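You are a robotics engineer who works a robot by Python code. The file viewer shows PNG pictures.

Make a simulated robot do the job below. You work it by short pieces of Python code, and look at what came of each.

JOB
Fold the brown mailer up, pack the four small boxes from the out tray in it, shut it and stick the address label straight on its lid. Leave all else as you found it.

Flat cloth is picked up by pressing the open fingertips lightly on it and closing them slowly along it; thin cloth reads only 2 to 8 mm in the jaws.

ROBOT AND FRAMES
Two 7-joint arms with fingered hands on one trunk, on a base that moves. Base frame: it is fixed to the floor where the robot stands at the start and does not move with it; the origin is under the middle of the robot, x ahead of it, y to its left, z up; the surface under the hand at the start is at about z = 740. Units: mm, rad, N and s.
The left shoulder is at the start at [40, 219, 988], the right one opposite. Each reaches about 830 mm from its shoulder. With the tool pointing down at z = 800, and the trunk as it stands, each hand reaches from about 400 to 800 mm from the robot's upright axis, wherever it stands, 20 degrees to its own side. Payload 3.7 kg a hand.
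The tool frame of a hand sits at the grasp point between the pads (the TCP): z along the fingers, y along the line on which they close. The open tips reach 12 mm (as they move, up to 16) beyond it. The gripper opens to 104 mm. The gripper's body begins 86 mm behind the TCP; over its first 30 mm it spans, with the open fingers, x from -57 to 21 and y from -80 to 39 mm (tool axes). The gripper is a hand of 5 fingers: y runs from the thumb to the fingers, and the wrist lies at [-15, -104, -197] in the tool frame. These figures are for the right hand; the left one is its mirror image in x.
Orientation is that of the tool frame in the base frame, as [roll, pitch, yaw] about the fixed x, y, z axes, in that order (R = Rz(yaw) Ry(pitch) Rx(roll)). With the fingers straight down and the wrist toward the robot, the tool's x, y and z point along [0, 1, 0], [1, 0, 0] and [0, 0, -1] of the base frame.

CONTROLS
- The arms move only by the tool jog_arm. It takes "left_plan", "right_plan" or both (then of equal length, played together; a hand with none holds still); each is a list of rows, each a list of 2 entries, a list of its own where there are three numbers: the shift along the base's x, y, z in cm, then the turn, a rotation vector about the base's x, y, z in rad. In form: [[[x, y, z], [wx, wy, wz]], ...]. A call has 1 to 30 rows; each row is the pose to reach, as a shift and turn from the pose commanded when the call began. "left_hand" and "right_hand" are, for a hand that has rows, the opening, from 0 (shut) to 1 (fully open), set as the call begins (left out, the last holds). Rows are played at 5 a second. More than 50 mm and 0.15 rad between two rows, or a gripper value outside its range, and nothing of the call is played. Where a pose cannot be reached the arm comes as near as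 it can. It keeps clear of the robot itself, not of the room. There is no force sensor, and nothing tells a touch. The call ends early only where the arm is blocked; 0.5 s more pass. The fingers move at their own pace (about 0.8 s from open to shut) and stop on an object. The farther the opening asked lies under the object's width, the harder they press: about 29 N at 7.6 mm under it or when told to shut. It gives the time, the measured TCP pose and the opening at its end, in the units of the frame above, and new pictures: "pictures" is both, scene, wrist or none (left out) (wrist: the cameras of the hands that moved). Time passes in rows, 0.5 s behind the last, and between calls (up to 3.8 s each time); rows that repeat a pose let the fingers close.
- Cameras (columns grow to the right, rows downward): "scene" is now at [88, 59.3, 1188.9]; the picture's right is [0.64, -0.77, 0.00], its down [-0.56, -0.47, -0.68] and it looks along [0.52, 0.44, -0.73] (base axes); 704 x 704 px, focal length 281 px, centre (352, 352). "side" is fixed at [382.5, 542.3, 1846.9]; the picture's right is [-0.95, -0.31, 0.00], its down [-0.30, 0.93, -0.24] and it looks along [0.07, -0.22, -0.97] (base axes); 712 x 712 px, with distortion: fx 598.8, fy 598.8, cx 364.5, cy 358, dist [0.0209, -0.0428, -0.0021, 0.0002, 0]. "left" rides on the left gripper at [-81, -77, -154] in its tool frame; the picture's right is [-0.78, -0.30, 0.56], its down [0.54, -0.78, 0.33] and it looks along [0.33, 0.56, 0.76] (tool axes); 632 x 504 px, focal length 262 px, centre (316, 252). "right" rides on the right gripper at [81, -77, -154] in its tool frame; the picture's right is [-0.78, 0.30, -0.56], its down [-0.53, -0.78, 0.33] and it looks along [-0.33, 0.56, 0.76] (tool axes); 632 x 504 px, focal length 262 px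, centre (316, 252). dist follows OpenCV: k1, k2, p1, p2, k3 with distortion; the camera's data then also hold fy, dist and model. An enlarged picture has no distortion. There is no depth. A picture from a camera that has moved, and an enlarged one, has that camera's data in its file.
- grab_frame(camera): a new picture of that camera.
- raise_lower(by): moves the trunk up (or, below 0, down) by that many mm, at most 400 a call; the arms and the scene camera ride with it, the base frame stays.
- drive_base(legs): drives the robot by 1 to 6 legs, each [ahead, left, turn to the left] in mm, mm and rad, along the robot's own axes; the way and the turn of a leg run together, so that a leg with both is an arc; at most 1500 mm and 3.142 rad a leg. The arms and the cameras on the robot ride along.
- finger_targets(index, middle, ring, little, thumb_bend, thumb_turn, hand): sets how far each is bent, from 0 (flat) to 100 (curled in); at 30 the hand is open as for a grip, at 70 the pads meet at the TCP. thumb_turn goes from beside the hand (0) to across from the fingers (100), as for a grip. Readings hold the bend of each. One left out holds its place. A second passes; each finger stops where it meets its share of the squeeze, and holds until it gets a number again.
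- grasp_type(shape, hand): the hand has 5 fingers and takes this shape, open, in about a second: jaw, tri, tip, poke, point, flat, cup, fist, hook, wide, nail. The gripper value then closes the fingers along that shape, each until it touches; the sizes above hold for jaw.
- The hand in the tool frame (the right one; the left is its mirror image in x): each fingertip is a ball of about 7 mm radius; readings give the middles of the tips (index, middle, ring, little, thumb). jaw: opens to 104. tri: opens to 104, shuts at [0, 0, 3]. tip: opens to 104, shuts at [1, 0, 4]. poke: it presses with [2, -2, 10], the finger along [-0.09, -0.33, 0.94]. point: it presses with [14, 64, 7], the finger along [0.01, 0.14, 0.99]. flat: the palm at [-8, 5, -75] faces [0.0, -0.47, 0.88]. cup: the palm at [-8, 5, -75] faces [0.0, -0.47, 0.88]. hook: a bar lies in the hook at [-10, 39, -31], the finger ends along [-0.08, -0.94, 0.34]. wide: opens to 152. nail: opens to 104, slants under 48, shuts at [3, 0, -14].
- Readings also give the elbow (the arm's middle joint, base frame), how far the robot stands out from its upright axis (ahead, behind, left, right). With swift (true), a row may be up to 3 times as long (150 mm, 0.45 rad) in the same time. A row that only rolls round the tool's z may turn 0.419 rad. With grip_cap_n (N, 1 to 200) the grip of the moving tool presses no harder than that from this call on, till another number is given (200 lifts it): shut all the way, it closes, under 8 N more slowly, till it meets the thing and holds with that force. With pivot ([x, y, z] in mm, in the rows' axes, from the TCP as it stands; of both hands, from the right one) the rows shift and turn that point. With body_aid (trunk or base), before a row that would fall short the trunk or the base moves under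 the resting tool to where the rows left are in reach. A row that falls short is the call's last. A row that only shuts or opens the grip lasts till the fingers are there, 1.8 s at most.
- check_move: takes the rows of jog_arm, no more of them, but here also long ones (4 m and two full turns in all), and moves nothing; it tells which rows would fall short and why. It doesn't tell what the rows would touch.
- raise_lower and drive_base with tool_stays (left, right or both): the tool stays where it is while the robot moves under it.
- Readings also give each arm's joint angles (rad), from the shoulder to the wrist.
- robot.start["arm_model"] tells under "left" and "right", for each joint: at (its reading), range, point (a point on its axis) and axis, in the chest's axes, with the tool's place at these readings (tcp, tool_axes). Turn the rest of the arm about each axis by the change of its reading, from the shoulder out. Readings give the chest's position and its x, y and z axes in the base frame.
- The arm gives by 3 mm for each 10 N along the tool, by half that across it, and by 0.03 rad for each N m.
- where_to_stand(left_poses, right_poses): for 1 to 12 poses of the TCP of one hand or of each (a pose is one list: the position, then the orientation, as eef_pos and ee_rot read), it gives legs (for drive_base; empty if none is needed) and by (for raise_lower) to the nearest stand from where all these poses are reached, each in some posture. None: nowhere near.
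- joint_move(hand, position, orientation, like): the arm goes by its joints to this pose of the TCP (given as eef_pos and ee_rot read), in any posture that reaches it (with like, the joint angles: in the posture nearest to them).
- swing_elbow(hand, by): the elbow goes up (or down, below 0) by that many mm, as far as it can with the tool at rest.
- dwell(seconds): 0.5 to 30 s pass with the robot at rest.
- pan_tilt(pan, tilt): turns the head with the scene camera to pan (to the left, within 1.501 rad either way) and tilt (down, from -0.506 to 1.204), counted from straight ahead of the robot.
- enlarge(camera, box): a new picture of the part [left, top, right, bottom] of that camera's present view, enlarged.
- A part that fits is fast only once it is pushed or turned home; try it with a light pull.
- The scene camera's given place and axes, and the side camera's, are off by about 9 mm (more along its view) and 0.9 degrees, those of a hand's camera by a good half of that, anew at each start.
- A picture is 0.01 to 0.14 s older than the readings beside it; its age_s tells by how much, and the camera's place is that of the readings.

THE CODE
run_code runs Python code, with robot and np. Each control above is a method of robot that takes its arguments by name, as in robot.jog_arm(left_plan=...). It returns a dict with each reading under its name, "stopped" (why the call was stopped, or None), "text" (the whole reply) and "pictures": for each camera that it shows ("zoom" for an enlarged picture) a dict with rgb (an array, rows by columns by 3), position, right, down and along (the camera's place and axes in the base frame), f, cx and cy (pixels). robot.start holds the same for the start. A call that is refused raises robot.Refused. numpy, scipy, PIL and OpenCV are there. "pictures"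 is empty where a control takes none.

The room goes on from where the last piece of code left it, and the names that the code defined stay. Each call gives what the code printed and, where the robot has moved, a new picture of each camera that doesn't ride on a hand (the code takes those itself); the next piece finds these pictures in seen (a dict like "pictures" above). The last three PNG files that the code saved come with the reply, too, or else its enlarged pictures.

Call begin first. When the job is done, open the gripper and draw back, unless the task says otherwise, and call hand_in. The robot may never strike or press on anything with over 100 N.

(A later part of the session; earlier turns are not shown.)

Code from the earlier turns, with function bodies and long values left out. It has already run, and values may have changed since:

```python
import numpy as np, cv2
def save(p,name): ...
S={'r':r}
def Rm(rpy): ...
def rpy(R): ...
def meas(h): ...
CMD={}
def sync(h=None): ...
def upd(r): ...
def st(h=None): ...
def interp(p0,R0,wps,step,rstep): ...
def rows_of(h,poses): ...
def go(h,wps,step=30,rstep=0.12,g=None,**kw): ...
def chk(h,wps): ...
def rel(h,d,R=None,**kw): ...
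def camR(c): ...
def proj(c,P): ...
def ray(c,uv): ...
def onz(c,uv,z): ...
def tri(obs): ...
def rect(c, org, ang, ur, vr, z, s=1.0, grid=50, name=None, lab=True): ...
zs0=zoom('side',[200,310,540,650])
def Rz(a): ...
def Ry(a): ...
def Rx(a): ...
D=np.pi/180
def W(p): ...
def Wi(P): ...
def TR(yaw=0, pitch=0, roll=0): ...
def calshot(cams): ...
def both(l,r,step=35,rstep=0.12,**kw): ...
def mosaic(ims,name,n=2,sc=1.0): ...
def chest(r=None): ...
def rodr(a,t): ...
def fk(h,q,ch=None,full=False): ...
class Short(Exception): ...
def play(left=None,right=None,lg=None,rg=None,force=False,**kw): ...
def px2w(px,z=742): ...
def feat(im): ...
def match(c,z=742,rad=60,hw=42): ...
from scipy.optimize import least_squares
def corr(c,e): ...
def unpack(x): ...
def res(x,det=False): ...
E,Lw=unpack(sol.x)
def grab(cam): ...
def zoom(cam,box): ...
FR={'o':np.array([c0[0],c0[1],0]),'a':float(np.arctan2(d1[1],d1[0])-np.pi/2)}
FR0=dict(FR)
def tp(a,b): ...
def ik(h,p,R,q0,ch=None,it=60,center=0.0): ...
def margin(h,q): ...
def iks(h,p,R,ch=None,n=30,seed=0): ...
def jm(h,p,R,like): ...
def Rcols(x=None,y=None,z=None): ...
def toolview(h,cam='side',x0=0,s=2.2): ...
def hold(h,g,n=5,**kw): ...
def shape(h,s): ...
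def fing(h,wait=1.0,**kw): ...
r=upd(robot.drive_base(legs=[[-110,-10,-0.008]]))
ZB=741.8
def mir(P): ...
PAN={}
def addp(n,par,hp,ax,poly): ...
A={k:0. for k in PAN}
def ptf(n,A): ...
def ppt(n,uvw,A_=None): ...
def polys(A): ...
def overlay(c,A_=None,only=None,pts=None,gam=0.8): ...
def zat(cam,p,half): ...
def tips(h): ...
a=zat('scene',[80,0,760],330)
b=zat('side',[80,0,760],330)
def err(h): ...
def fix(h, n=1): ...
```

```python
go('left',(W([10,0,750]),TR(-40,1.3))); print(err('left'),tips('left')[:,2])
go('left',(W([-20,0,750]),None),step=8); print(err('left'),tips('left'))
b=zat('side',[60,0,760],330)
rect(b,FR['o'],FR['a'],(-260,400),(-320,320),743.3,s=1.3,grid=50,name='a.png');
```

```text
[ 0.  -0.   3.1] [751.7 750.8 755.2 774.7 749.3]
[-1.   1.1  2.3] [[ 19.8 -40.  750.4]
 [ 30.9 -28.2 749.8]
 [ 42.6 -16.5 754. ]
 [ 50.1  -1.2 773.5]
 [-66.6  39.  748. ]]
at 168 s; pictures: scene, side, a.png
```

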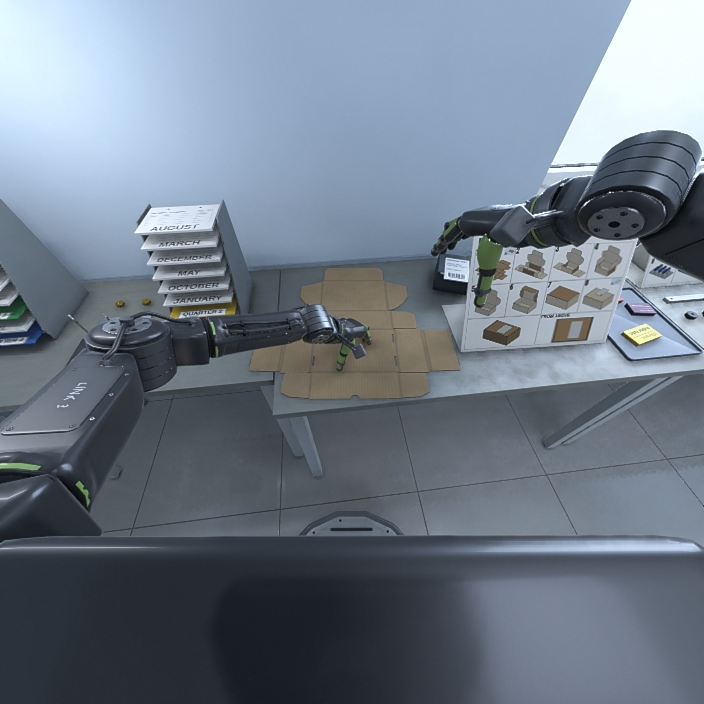

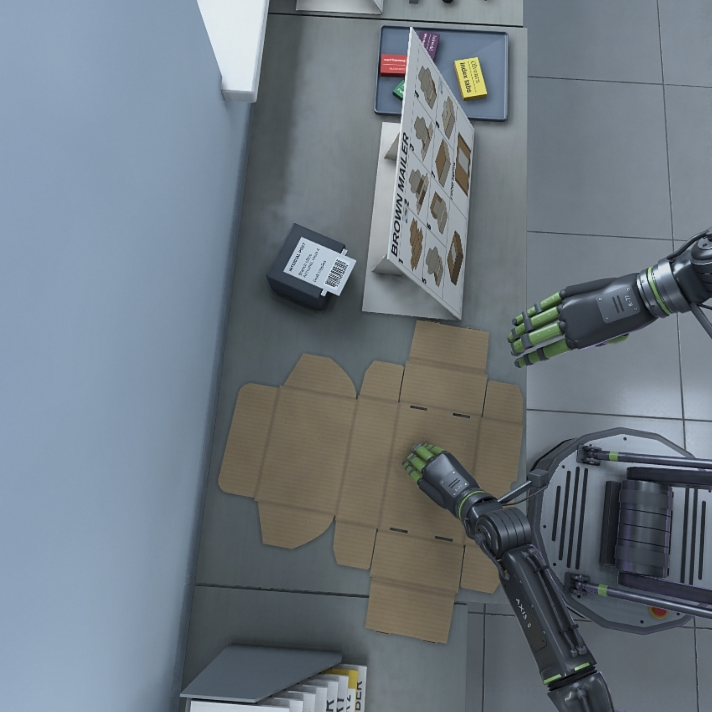

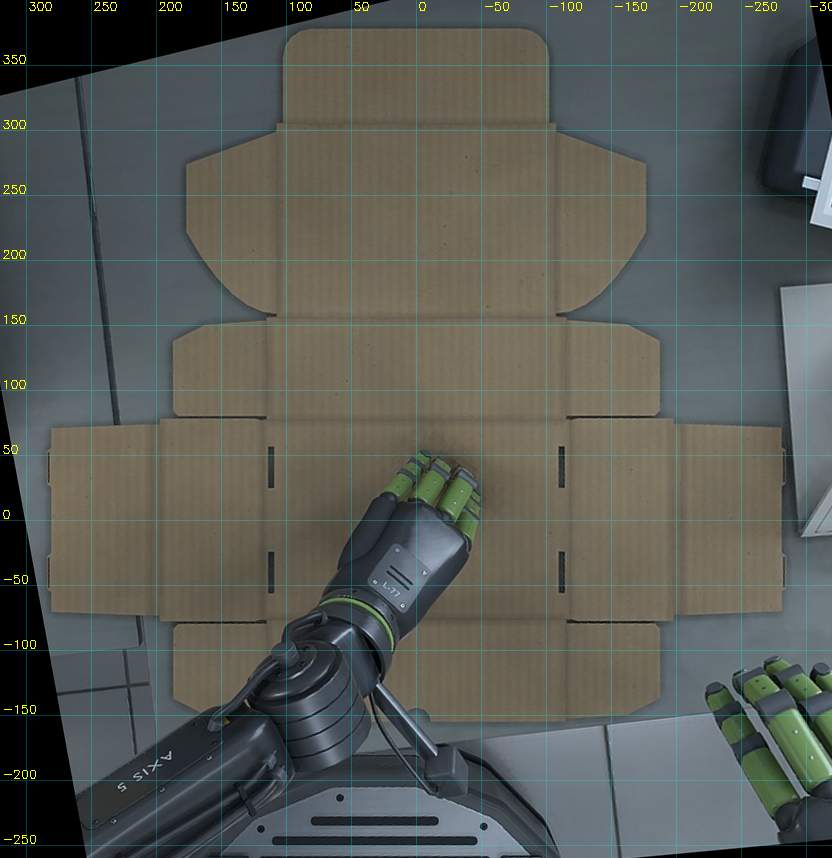

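```python
rel('left',[0,0,40]); shape('left','flat'); upd(robot.dwell(seconds=1)); print(S['r']['left_fingertips'])
def tcp_for(h,tipbox,R,off):
    return (W(tipbox)-R@np.array(off,float),R)
off=np.array(S['r']['left_fingertips'][1]); Rl=TR(-25,-5)
go('left',[tcp_for('left',[50,0,790],Rl,off),tcp_for('left',[50,0,765],Rl,off)]); print(fix('left'),tips('left'))
for z in [754,750,746,742]:
    go('left',tcp_for('left',[50,0,z],Rl,off)); print(z,err('left'),tips('left')[:,2],S['r']['left_bend'],S['r']['left_fingertips'][1])
go('left',tcp_for('left',[20,0,742],Rl,off),step=8); print(err('left'),tips('left'))
b=zat('side',[60,0,760],330)
rect(b,FR['o'],FR['a'],(-260,400),(-320,320),743.3,s=1.3,grid=50,name='a.png');
```

```text
[[-12.9, 95.4, -25.6], [10.0, 106.3, -20.3], [33.3, 97.6, -24.6], [54.1, 72.6, -32.5], [-39.1, 57.8, -47.1]]
[-0.7  0.7 -0.6] [[ 30.4 -15.3 770.5]
 [ 48.9   1.1 763.4]
 [ 51.7  25.7 769.4]
 [ 38.4  54.8 779.5]
 [-12.9 -24.3 795.2]]
754 [ 0.3  0.9 -0. ] [760.2 753.  759.  769.  784.9] [0.0, 0.0, 0.0, 2.0, 70.0, 0.0] [9.7, 105.9, -19.3]
750 [-0.1  1.1  1. ] [757.1 751.  756.  766.1 781.8] [0.0, 0.0, 0.0, 2.0, 70.0, 0.0] [10.4, 106.4, -20.4]
746 [2.2 2.  1.1] [753.9 748.9 752.8 762.8 778.3] [0.0, 0.0, 0.0, 2.0, 70.0, 0.0] [11.0, 107.1, -21.5]
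742 [ 0.7 -0.1  1.8] [751.8 747.7 750.8 760.4 775.7] [0.0, 0.0, 0.0, 2.0, 70.0, 0.0] [10.5, 108.0, -22.3]
[2.  0.2 3.4] [[  3.  -15.5 753.1]
 [ 24.    0.6 748.9]
 [ 24.2  25.6 752. ]
 [ 12.   54.6 761.6]
 [-40.6 -24.4 777.2]]
at 179 s; pictures: scene, side, a.png
```

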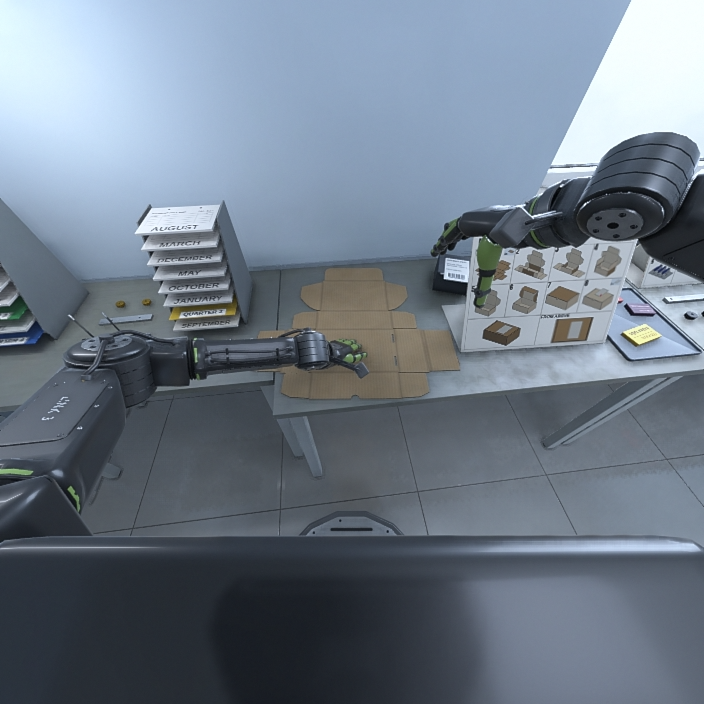

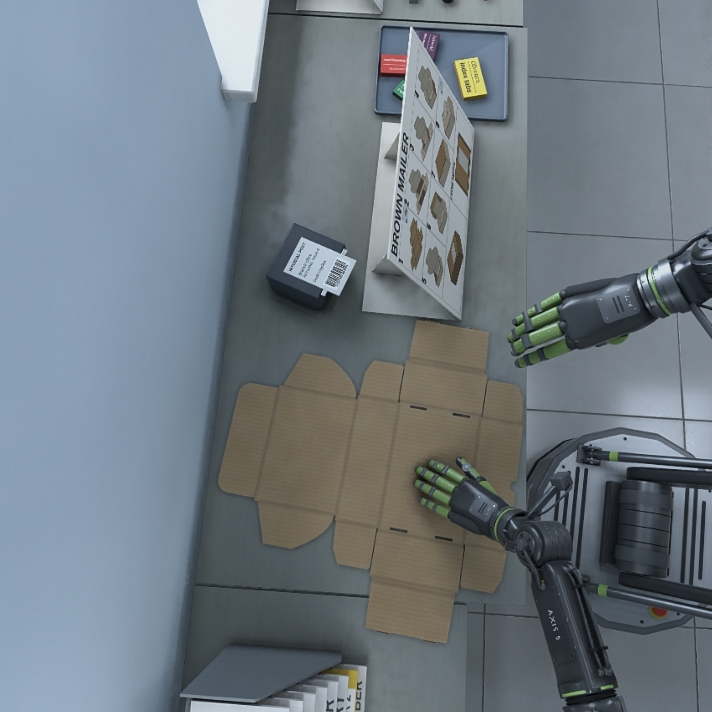

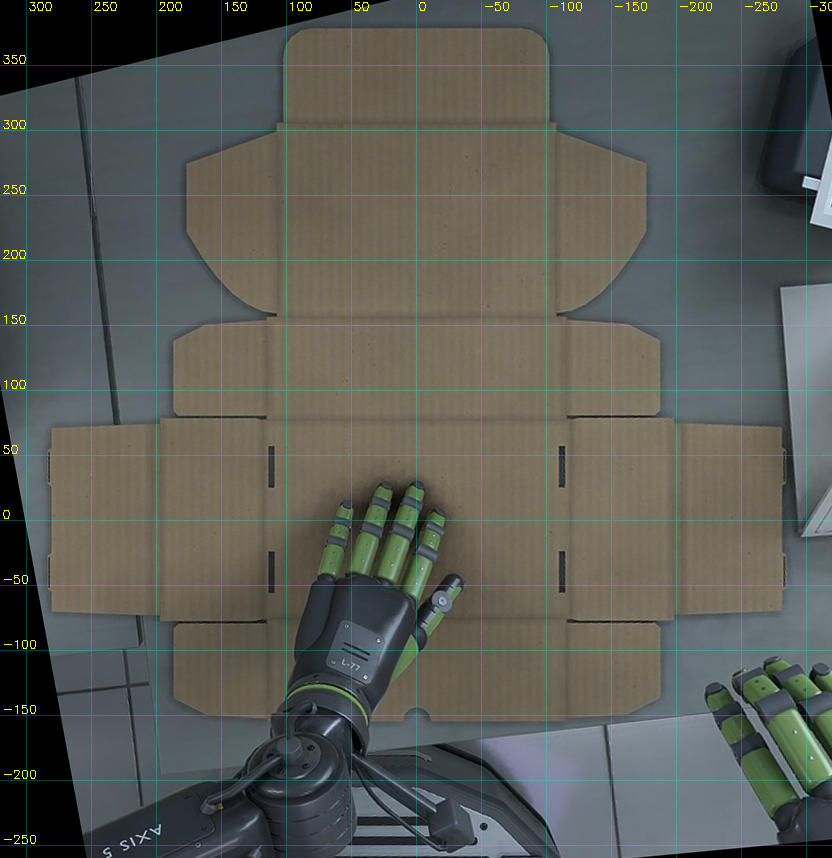

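```python
rel('left',[0,0,50]); go('left',(W([35,80,830]),TR(-75)))
shape('left','jaw'); hold('left',0.6)
go('right',(W([-150,-40,880]),TR(10)))
shape('right','nail'); hold('right',0.42); print(S['r']['right_fingertips'],S['r']['right_bend'])
fing('right',index=0,middle=0,ring=0,little=0,wait=2); print(S['r']['right_fingertips'],S['r']['right_bend'])
st(); print(tips('left'))
a=zat('left',Wi(meas('right')[0]),120); b=zat('right',tips('right')[4],50)
mosaic([grab('left'),b],'a.png')
```

```text
[[1.0, 28.8, -13.5], [-8.7, -4.7, -47.0], [-24.3, -6.7, -55.1], [-35.4, -7.8, -61.1], [0.9, -29.3, -15.5]] [63.0, 93.0, 95.0, 96.0, 40.0, 100.0]
[[11.6, 96.4, -24.9], [-10.6, 79.6, -7.1], [-29.8, 69.0, -12.2], [-48.2, 57.0, -26.6], [0.9, -29.3, -15.5]] [0.0, 18.0, 24.0, 32.0, 40.0, 100.0]
left pos [313.  532.5 829.7] err [ 0.3 -0.3 -0.3] rerr [-0.005, 0.002, -0.0] w 61.3 q [1.293, 0.309, -1.456, 0.808, 1.906, -1.002, -1.012] elb [9.1, 719.7, 1077.7]
right pos [143.7 388.6 877.5] err [-0.6 -1.8 -2.5] rerr [-0.003, 0.003, 0.0] w 112.0 q [1.311, 0.579, -1.6, 2.15, 0.654, -1.452, 1.45] elb [65.8, 52.4, 1090.1]
[[ 39.6  42.1 825.5]
 [ 55.4  45.7 825. ]
 [ 71.9  49.5 829.5]
 [ 86.6  51.  842.5]
 [ 25.2 117.2 826.2]]
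at 198 s; pictures: scene, side, a.png
```

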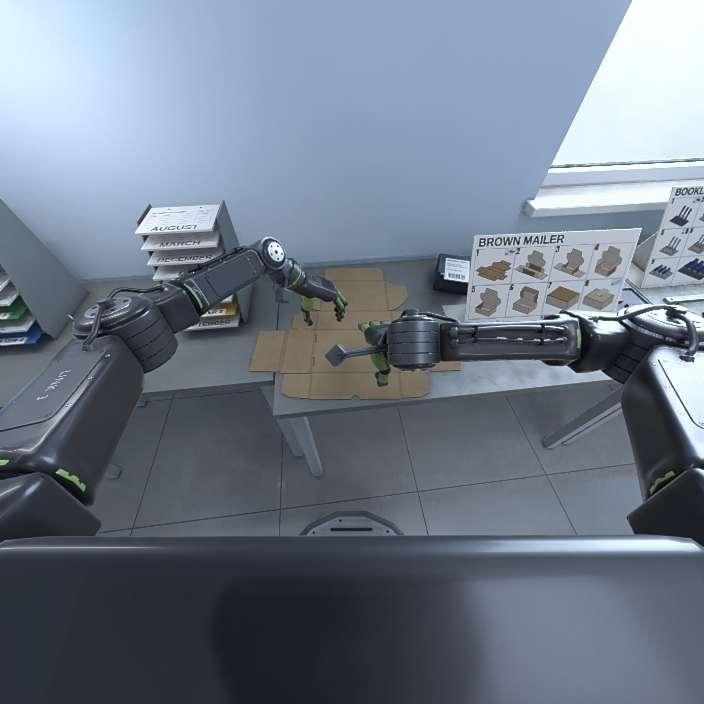

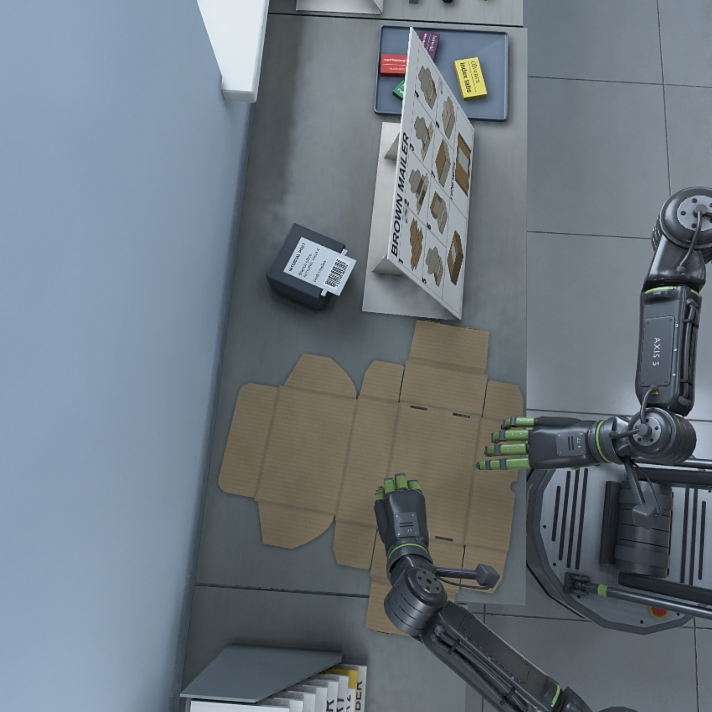

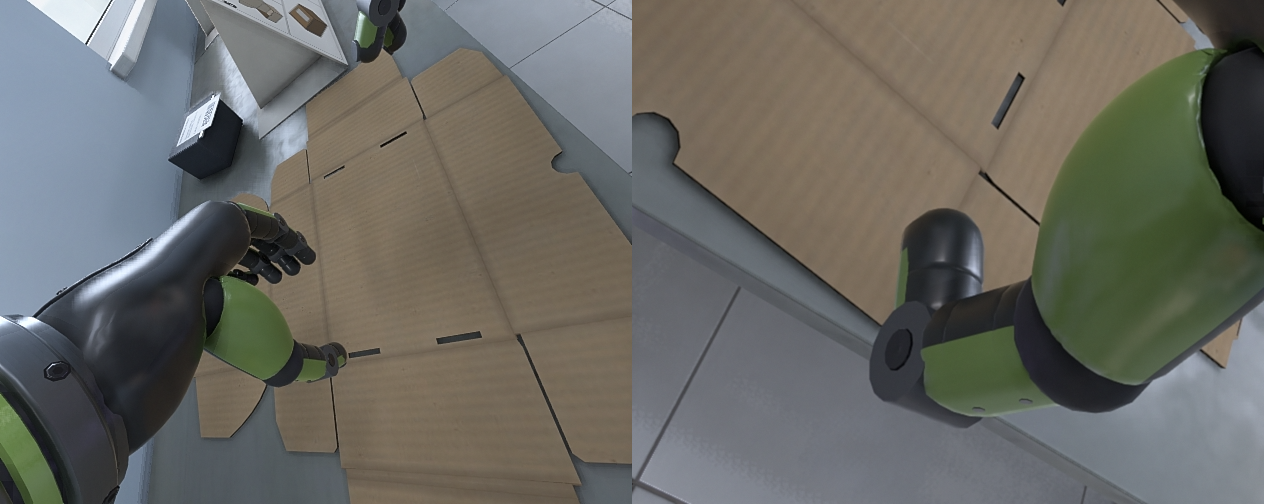

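```python
FI={'index':0,'middle':1,'ring':2,'little':3}
def fing(h,n=4,**kw):
    last=None
    for i in range(n):
        r=upd(robot.finger_targets(hand=h,**kw)); t=np.array(r[h+'_fingertips'])
        if last is not None and np.abs(t-last).max()<3: break
        last=t
    return r
fing('right',index=0,middle=0,ring=0,little=0); print(S['r']['right_fingertips'])
go('left',[(W([30,62,800]),TR(-75,0)),(W([30,62,765]),None)]); fix('left'); go('left',(W([30,62,749]),None),step=6); print(err('left'),tips('left'))
offT=np.array(S['r']['right_fingertips'][4]); Rr=TR(5,0)
go('right',[tcp_for('right',[-166,-35,800],Rr,offT),tcp_for('right',[-166,-35,765],Rr,offT)]); print(fix('right'),tips('right'))
for z in [752,749,747,745.5]:
    go('right',tcp_for('right',[-166,-35,z],Rr,offT)); print(z,err('right'),tips('right')[4],tips('right')[:4,2],S['r']['right_fingertips'][4])
def look(p,half=60,cams=('scene','left','right'),name='a.png',ov=False,n=3,sc=0.75):
    ims=[]
    for c in cams:
        z=zat(c,p,half); ims.append(overlay(z,only=None if ov else [],pts=None))
    mosaic(ims,name,n=n,sc=sc)
look(tips('right')[4],50)
```

```text
[[11.6, 96.4, -24.9], [-11.3, 106.1, -19.9], [-32.1, 96.6, -23.6], [-53.1, 75.5, -35.9], [0.9, -29.3, -15.5]]
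[0.1 0.9 4.7] [[ 34.5  25.3 749.4]
 [ 50.   30.7 750.7]
 [ 66.8  32.8 753.7]
 [ 81.4  34.3 766.8]
 [ 20.  100.4 750.2]]
[ 0.4 -1.1  0.8] [[ -41.4  -14.5  775.5]
 [ -29.7  -36.5  770.6]
 [ -37.4  -58.   774.4]
 [ -56.7  -80.7  786.7]
 [-165.6  -36.   765.7]]
752 [ 0.4 -2.2  0. ] [-165.7  -37.1  751.9] [761.7 756.8 760.6 772.9] [0.9, -29.3, -15.5]
749 [ 1.3 -1.9  1.7] [-164.7  -36.8  750.6] [760.4 755.5 759.3 771.6] [0.9, -29.3, -15.5]
747 [ 0.9 -0.7  2.1] [-165.2  -35.6  749. ] [758.8 753.9 757.7 770. ] [0.9, -29.3, -15.5]
745.5 [ 0.7 -0.6  3.3] [-165.4  -35.5  748.7] [758.5 753.6 757.4 769.7] [0.9, -29.3, -15.5]
at 209 s; pictures: scene, side, a.png
```

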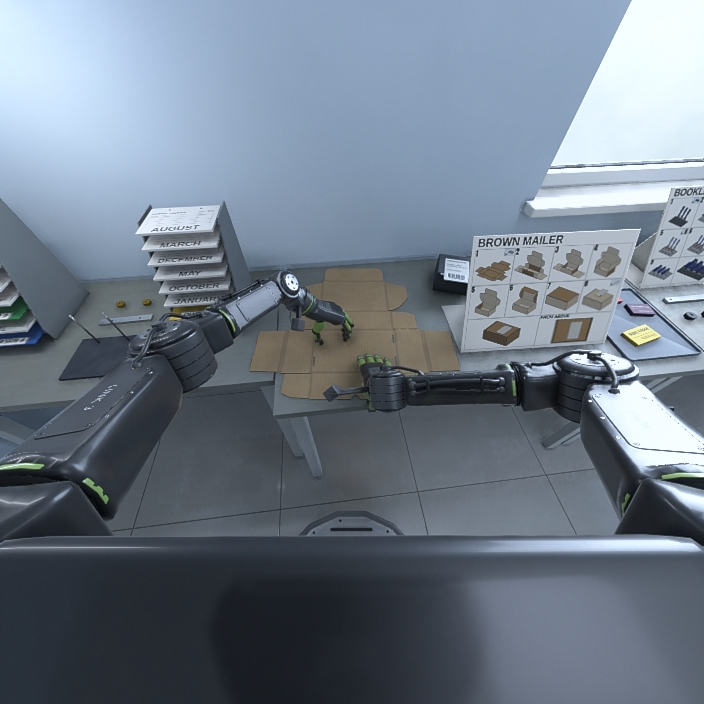

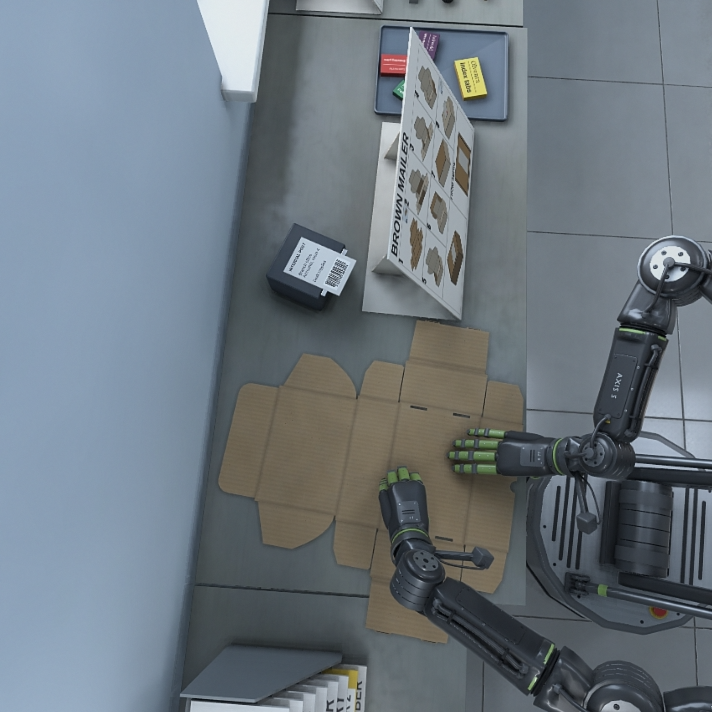

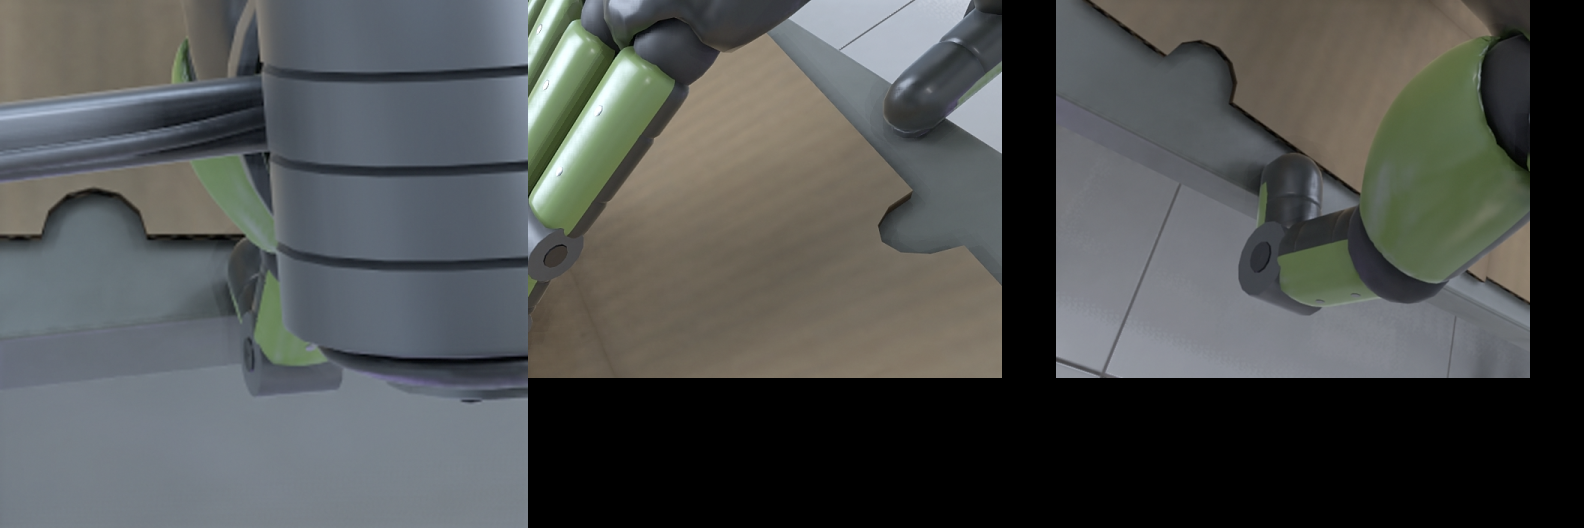

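```python
ims=[]
for u in [-162,-159,-156,-153]:
    go('right',tcp_for('right',[u,-35,746.5],Rr,offT)); print(u,err('right'),tips('right')[4],S['r']['right_fingertips'][4],err('left'))
    ims.append(zat('right',[-155,-25,745],35))
mosaic(ims,'a.png')
```

```text
-162 [ 0.1 -0.3  2.5] [-162.9  -35.9  748.8] [0.3, -30.4, -15.3] [0.6 0.6 5.3]
-159 [1.8 0.1 3.1] [-158.2  -35.5  749.4] [0.3, -30.4, -15.3] [0.6 0.6 5.3]
-156 [-1.9 -0.3  2.8] [-159.4  -35.1  747.8] [1.3, -30.8, -14.0] [0.6 0.6 5.3]
-153 [-2.   0.7  4. ] [-157.6  -34.5  749.1] [0.9, -32.0, -14.1] [0.6 0.7 5.3]
at 211 s; pictures: scene, side, a.png
```

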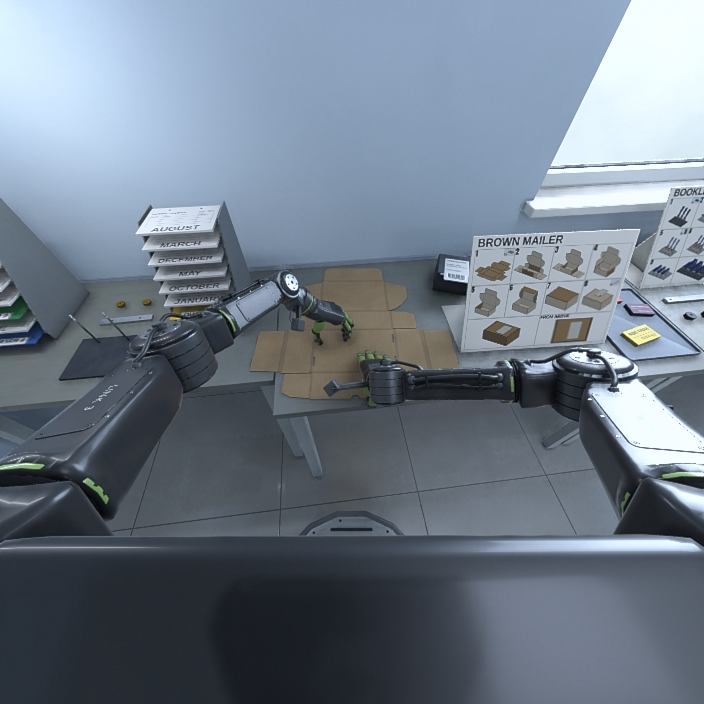

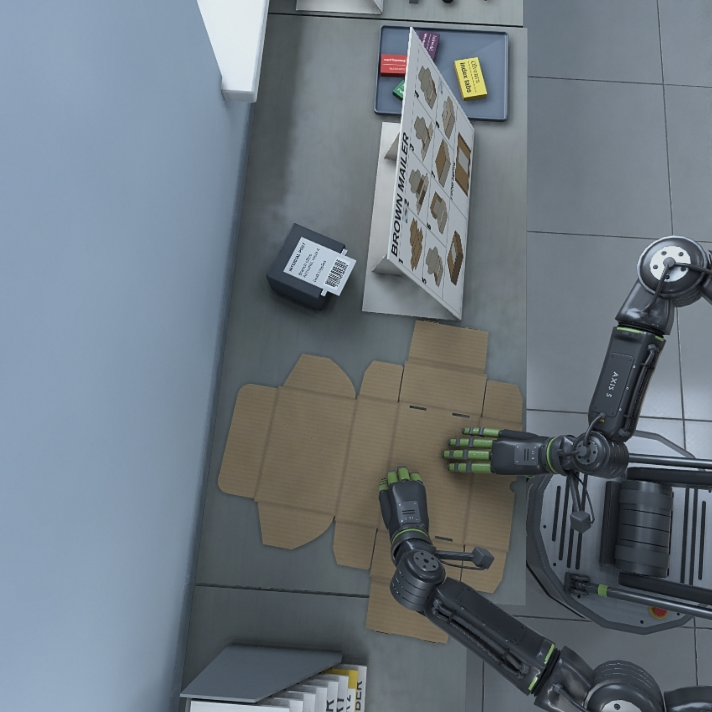

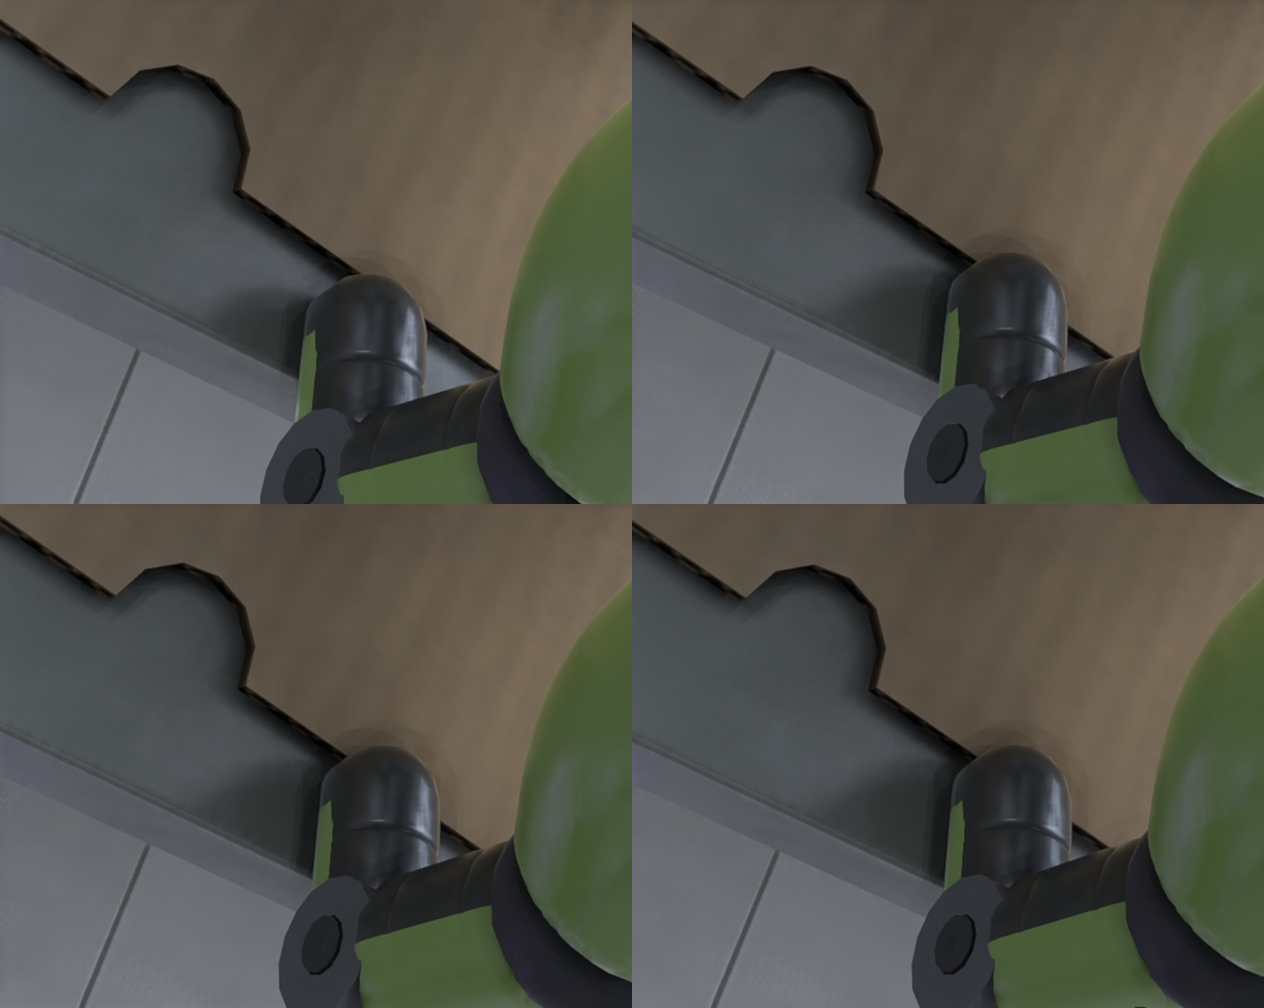

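```python
ims=[]
for u,z in [(-153,752),(-152.5,758),(-151,765),(-148,773)]:
    go('right',tcp_for('right',[u,-35,z],Rr,offT),step=3); print(u,z,err('right'),tips('right')[4],S['r']['right_fingertips'][4])
    ims.append(zat('right',[-155,-15,750],50))
mosaic(ims,'a.png')
```

```text
-153 752 [-0.  -0.6  1.4] [-155.7  -35.7  751.9] [0.9, -32.0, -14.1]
-152.5 758 [ 1.2 -0.9  3.6] [-152.1  -35.2  761.2] [1.5, -30.0, -15.2]
-151 765 [-0.1 -1.6  1.5] [-151.9  -36.   766.1] [1.5, -30.0, -15.2]
-148 773 [-0.4 -0.   2.3] [-149.2  -34.4  774.9] [1.5, -30.0, -15.2]
at 214 s; pictures: scene, side, a.png
```

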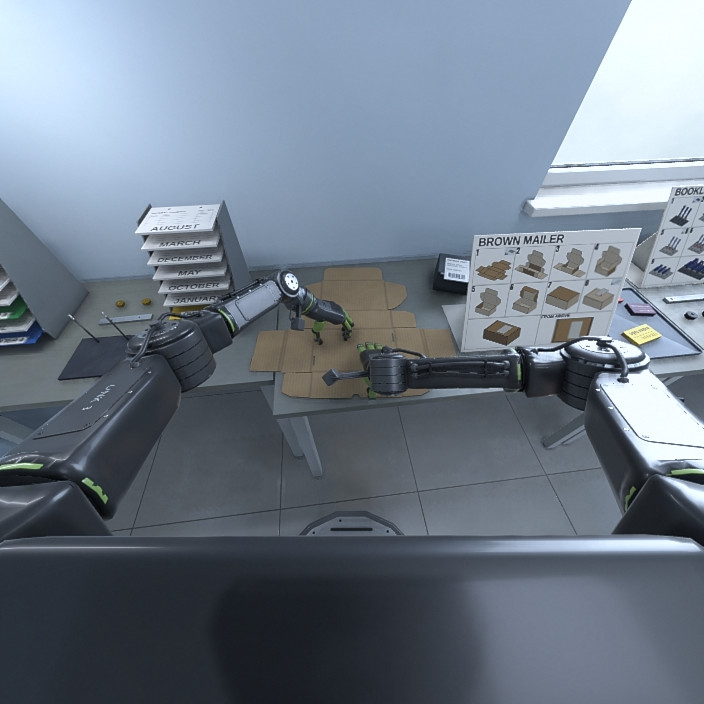

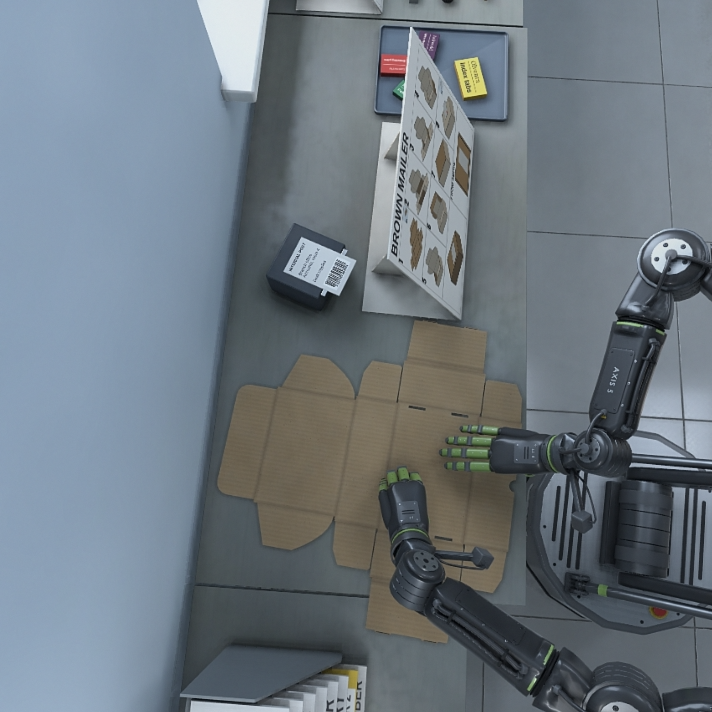

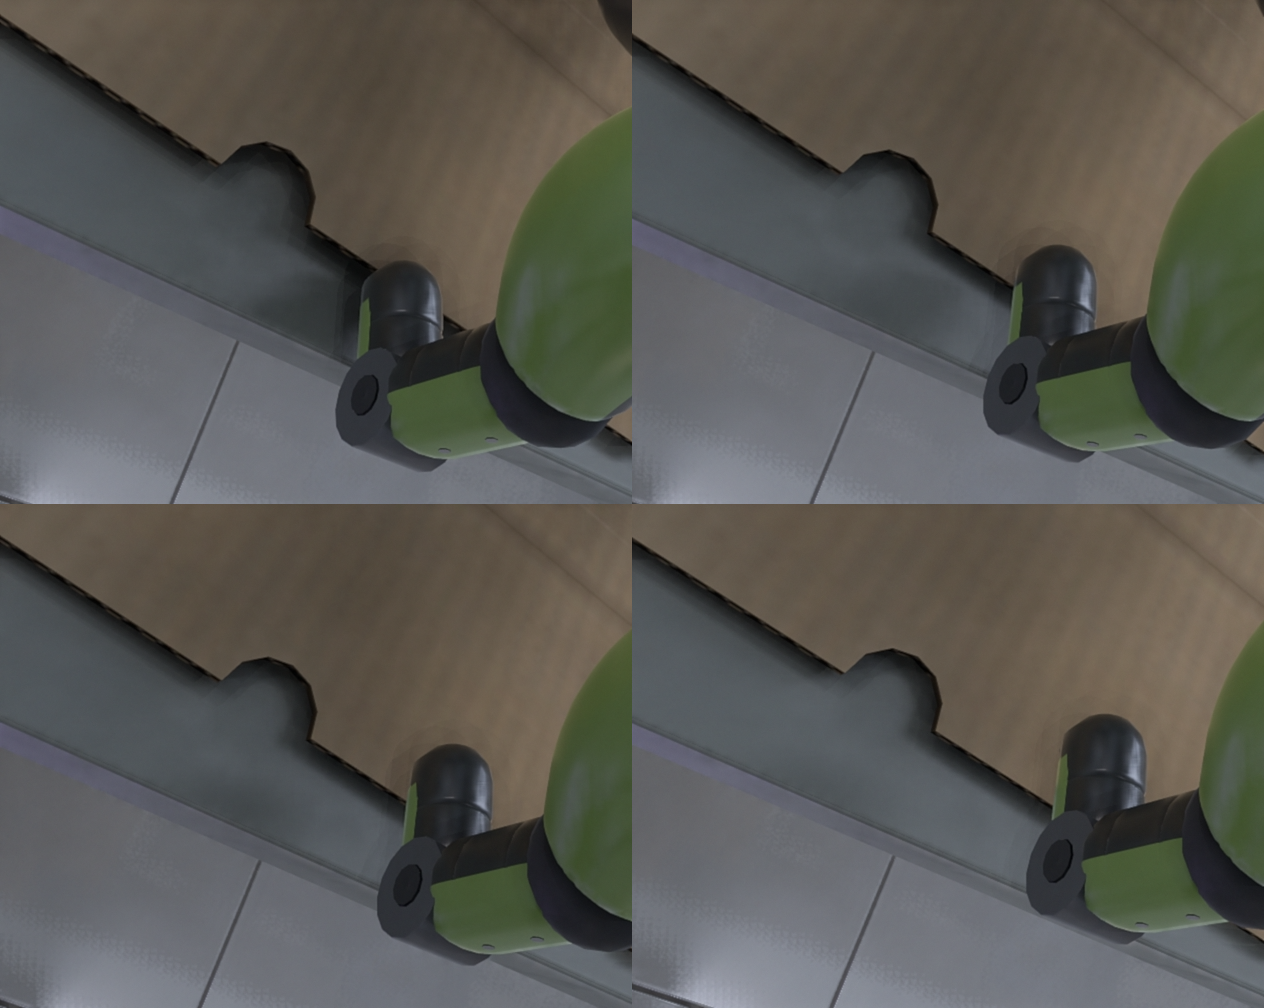

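```python
both([(CMD['left'][0]+[0,0,60],None),(W([0,150,930]),TR(-15,15))],[(CMD['right'][0]+[0,0,60],None),(W([-40,-140,930]),TR(15,15))])
r=upd(robot.raise_lower(by=-70)); sync()
shape('left','poke'); shape('right','poke'); upd(robot.dwell(seconds=1.5))
print(S['r']['left_fingertips'],S['r']['right_fingertips']); st()
# template of the flat blank in the box frame
REF=rect(corr(zs0,E['side']),FR0['o'],FR0['a'],(-220,440),(-340,340),743.3,s=2,grid=0); REFf=feat(REF)
LMb=np.array([[372,96],[372,-96],[301,107],[301,-107],[274,177],[274,-177],[157,116],[157,-116],[79,186],[79,-186],[71,280],[71,-280],[-71,280],[-77,197],[-140,183],[-148,0],[40,111],[-40,111],[40,-111],[-40,-111]],float)
def fitflat(cs,use=None,rad=25,hw=40,apply=True,thr=0.8):
    global FR
    src=[];dst=[]
    for c in cs:
        im=rect(c,FR['o'],FR['a'],(-220,440),(-340,340),743.3,s=2,grid=0); f=feat(im); R2=rad*2
        fp=cv2.copyMakeBorder(f,200,200,200,200,cv2.BORDER_CONSTANT)
        for k,(u,v) in enumerate(LMb):
            if use is not None and k not in use: continue
            x,y=int((340-v)*2),int((440-u)*2); T=REFf[y-hw:y+hw+1,x-hw:x+hw+1]
            m=cv2.matchTemplate(fp[y+200-hw-R2:y+200+hw+R2+1,x+200-hw-R2:x+200+hw+R2+1],T,cv2.TM_CCOEFF_NORMED); _,mx,_,(i,j)=cv2.minMaxLoc(m)
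            if mx>thr and 0<i<2*R2 and 0<j<2*R2: src.append((u,v)); dst.append((u-(j-R2)/2,v-(i-R2)/2))
    src=np.array(src);dst=np.array(dst)
    f=lambda x:(src@Rz(x[2])[:2,:2].T+x[:2]-dst).ravel()
    s=least_squares(f,np.zeros(3),loss='cauchy',f_scale=0.7); x=s.x
    print('fit n',len(src),'shift',x[:2],'deg',round(x[2]/D,2),'med res',round(float(np.median(np.abs(f(x)))),2))
    if apply: FR={'o':W([x[0],x[1],0]),'a':FR['a']+x[2]}
fitflat([zat('side',[80,0,743],330)])
print(chk('left',(W([165,152,750]),TR(-15,20))),chk('right',(W([165,-152,750]),TR(5,20))))
```

```text
[[-2.6, 0.2, 2.9], [7.8, -3.6, -46.8], [25.1, -6.9, -55.7], [36.5, -7.8, -61.7], [-5.8, -2.6, -41.0]] [[1.5, 1.6, 3.1], [-8.7, -4.0, -47.2], [-24.6, -6.9, -55.5], [-37.4, -8.5, -62.3], [5.7, -2.9, -41.0]]
left pos [267.5 599.1 860.4] err [-1.4  0.6 -1.6] rerr [0.001, -0.001, -0.0] w 0.0 q [1.398, 0.817, -1.555, 1.855, 0.649, -0.925, 1.079] elb [-76.9, 855.6, 1051.2]
right pos [268.5 306.4 862.4] err [ 1.   0.9 -2.1] rerr [-0.001, 0.002, -0.0] w 0.0 q [1.422, 0.904, -1.604, 2.018, 0.6, -0.963, 1.166] elb [19.8, -34.2, 1058.8]
fit n 19 shift [1.8 0.1] deg 0.5 med res 0.22
every row is in reach
left fingertips at the last pose, as now bent (base frame): [[432.0, 620.0, 747.0], [413.0, 634.0, 792.0], [410.0, 650.0, 799.0], [408.0, 663.0, 805.0], [414.0, 619.0, 787.0]] every row is in reach
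right fingertips at the last pose, as now bent (base frame): [[475.0, 324.0, 746.0], [456.0, 309.0, 792.0], [454.0, 292.0, 798.0], [454.0, 278.0, 805.0], [456.0, 324.0, 786.0]]
at 225 s; pictures: scene, side, 319_zoom.png
```

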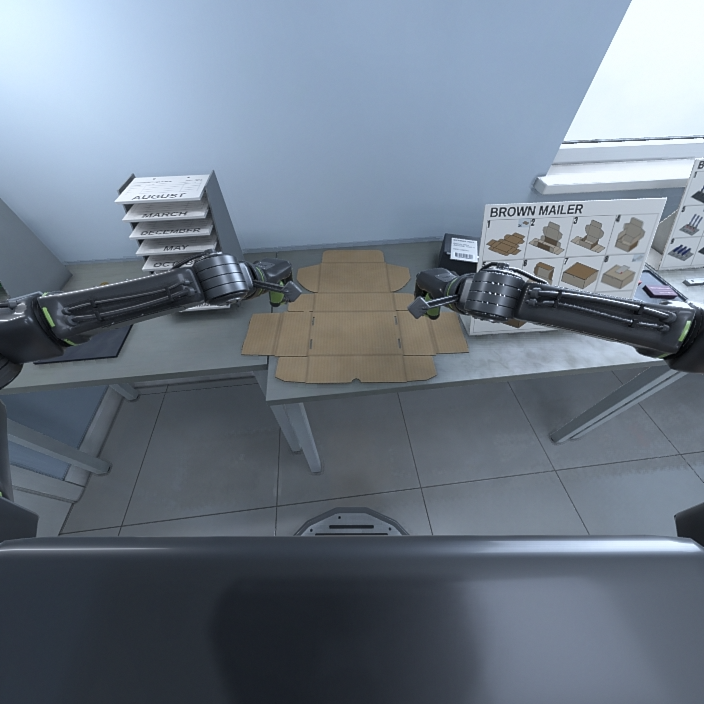

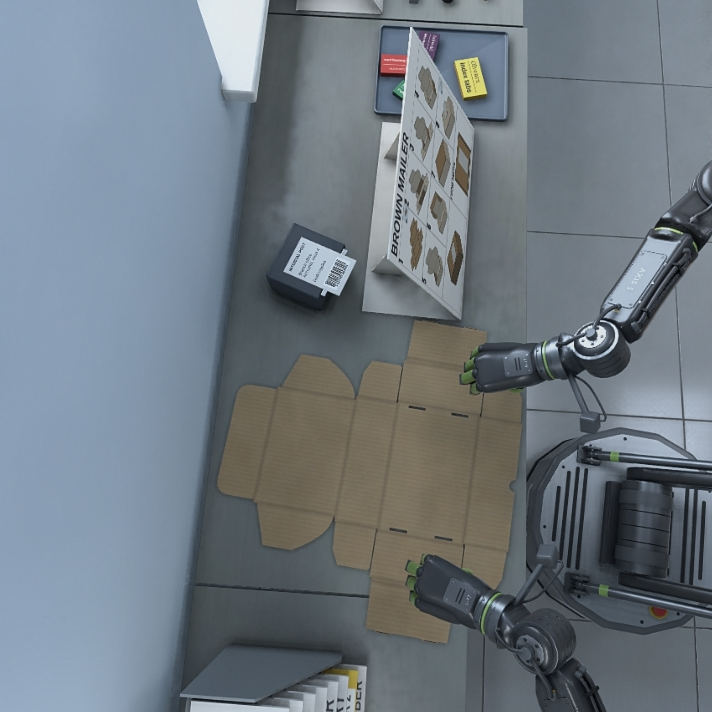

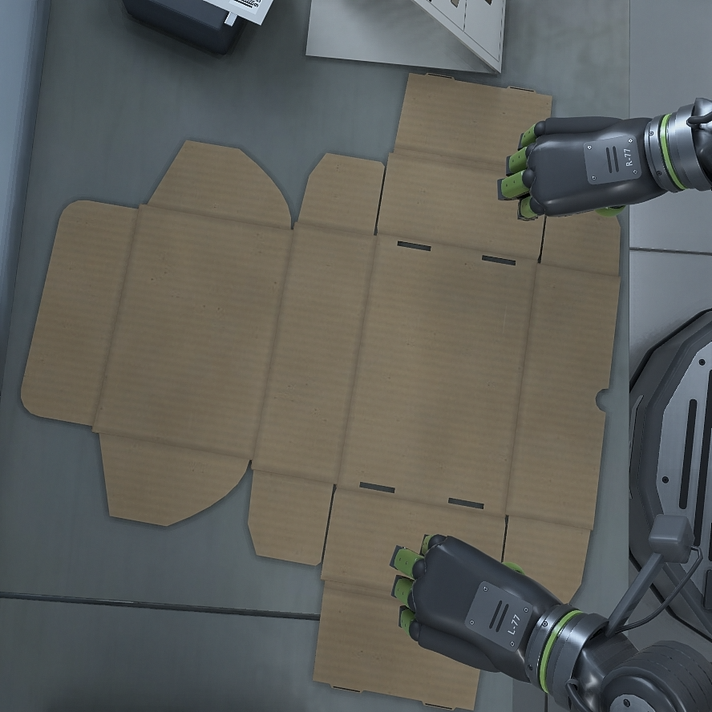

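```python
def Wf(F,p): return F['o']+np.array(p,float)@Rz(F['a']).T
def Wfi(F,P): return (np.array(P,float)-F['o'])@Rz(F['a'])
TAB={'o':Wf(FR0,[-172.8,0,0]),'a':FR0['a']+0.1152}
oL=np.array([-2,1,3.]); oR=np.array([2,1,3.]); RL=TR(-12,20); RR=TR(5,20)
both([tcp_for('left',[165,150,820],RL,oL),tcp_for('left',[165,150,765],RL,oL)],[tcp_for('right',[165,-150,820],RR,oR),tcp_for('right',[165,-150,765],RR,oR)],step=25)
print(fix('left'),fix('right'))
both(tcp_for('left',[165,150,746.5],RL,oL),tcp_for('right',[165,-150,746.5],RR,oR),step=5)
print(err('left'),err('right'),tips('left')[0],tips('right')[0])
both(tcp_for('left',[135,150,746.5],RL,oL),tcp_for('right',[135,-150,746.5],RR,oR),step=5)
print(err('left'),err('right'),tips('left')[0],tips('right')[0])
b=zat('side',[60,0,743],330); fitflat([b],rad=35)
save(overlay(b),'a.png')
```

```text
[-0.7 -0.3  1.2] [-0.9 -0.4 -1.7]
[-0.3 -2.7  1. ] [-1.   1.7 -0.1] [163.8 146.9 747.4] [ 163.4 -148.9  746.1]
[ 0.5 -0.1  1.2] [-2.6  1.2 -0.3] [138.7 149.6 747.4] [ 128.4 -148.1  746.2]
fit n 14 shift [-23.6   8.1] deg -2.6 med res 0.51
at 233 s; pictures: scene, side, a.png
```

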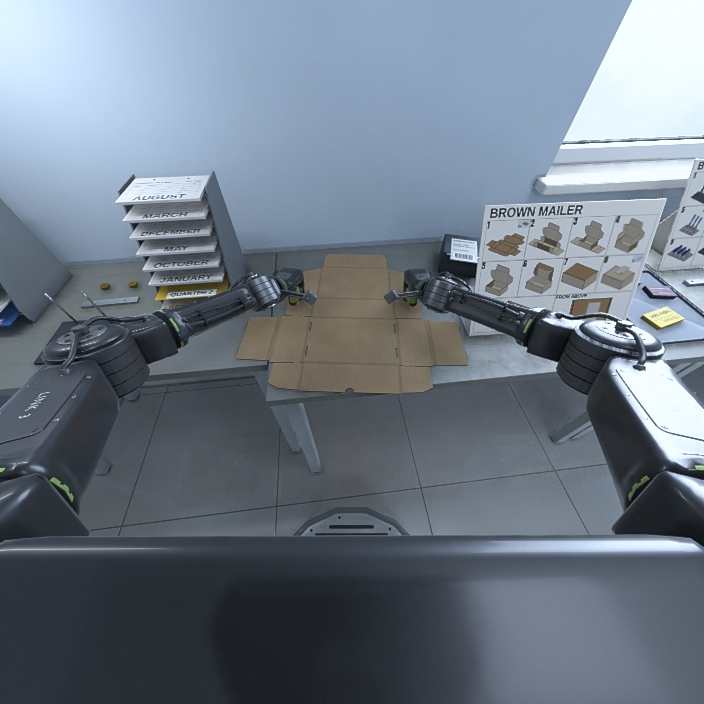

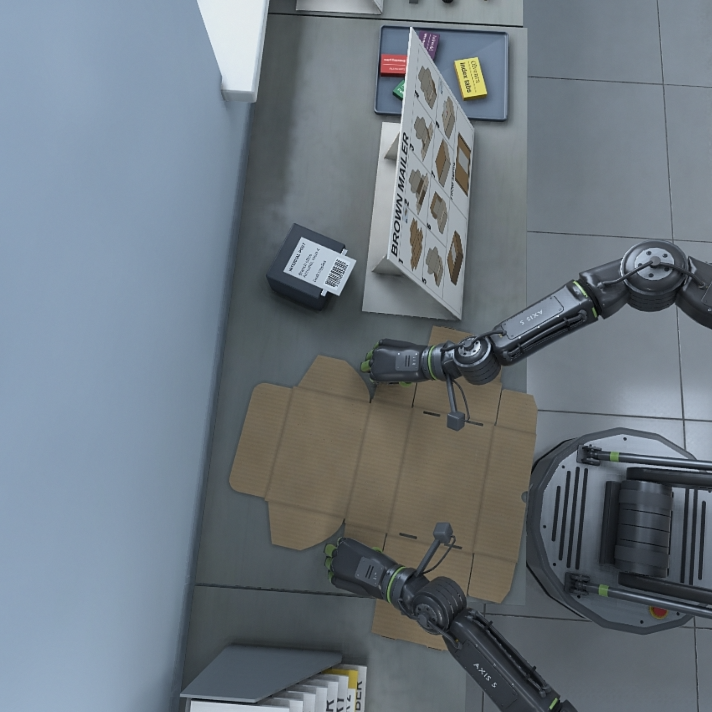

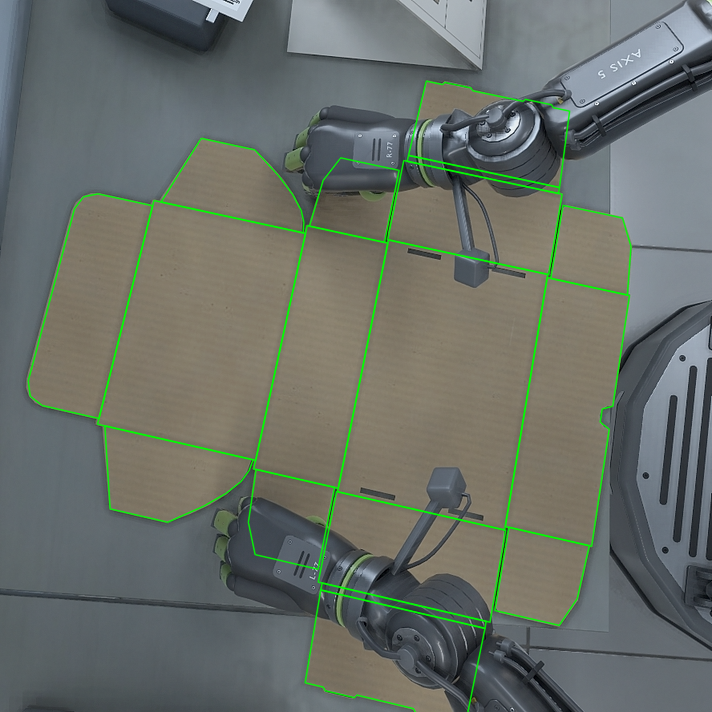

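```python
FT_={'o':Wf(TAB,[42,5,0]),'a':TAB['a']}
def rake(frac):
    pL=Wi(CMD['left'][0]); pR=Wi(CMD['right'][0]); print('tips',tips('left')[0],tips('right')[0])
    L=[];Rr_=[]
    n=int(np.ceil(np.linalg.norm(FT_['o']-FR['o'])*frac/5))+2
    for i in range(1,n+1):
        t=frac*i/n; F={'o':FR['o']+(FT_['o']-FR['o'])*t,'a':FR['a']+(FT_['a']-FR['a'])*t}
        L.append((Wf(F,pL),CMD['left'][1])); Rr_.append((Wf(F,pR),CMD['right'][1]))
    play(left=L,right=Rr_); return F
FR=rake(0.5)
b=zat('side',[60,0,743],330); fitflat([b],rad=25); print(Wfi(TAB,FR['o']),(FR['a']-TAB['a'])/D,err('left'),err('right'))
FR=rake(1.0)
b=zat('side',[60,0,743],330); fitflat([b],rad=25); print(Wfi(TAB,FR['o']),(FR['a']-TAB['a'])/D,err('left'),err('right'))
save(overlay(b),'a.png')
```

```text
tips [155.8 148.8 747.4] [ 159.  -149.1  746.2]
fit n 14 shift [-2.2 -7.1] deg 1.75 med res 0.27
[93.7 -9.2  0. ] -2.6038678849385977 [ 0.3 -1.9  1.2] [-0.9  0.3 -0.6]
tips [158.2 149.2 747.6] [ 159.2 -147.7  746.2]
fit n 16 shift [ 0.7 -4.9] deg 0.38 med res 0.11
[42.7  0.1  0. ] 0.37779194212939926 [ 0.8 -0.1  0.3] [-2.1 -0.7  0.8]
at 239 s; pictures: scene, side, a.png
```

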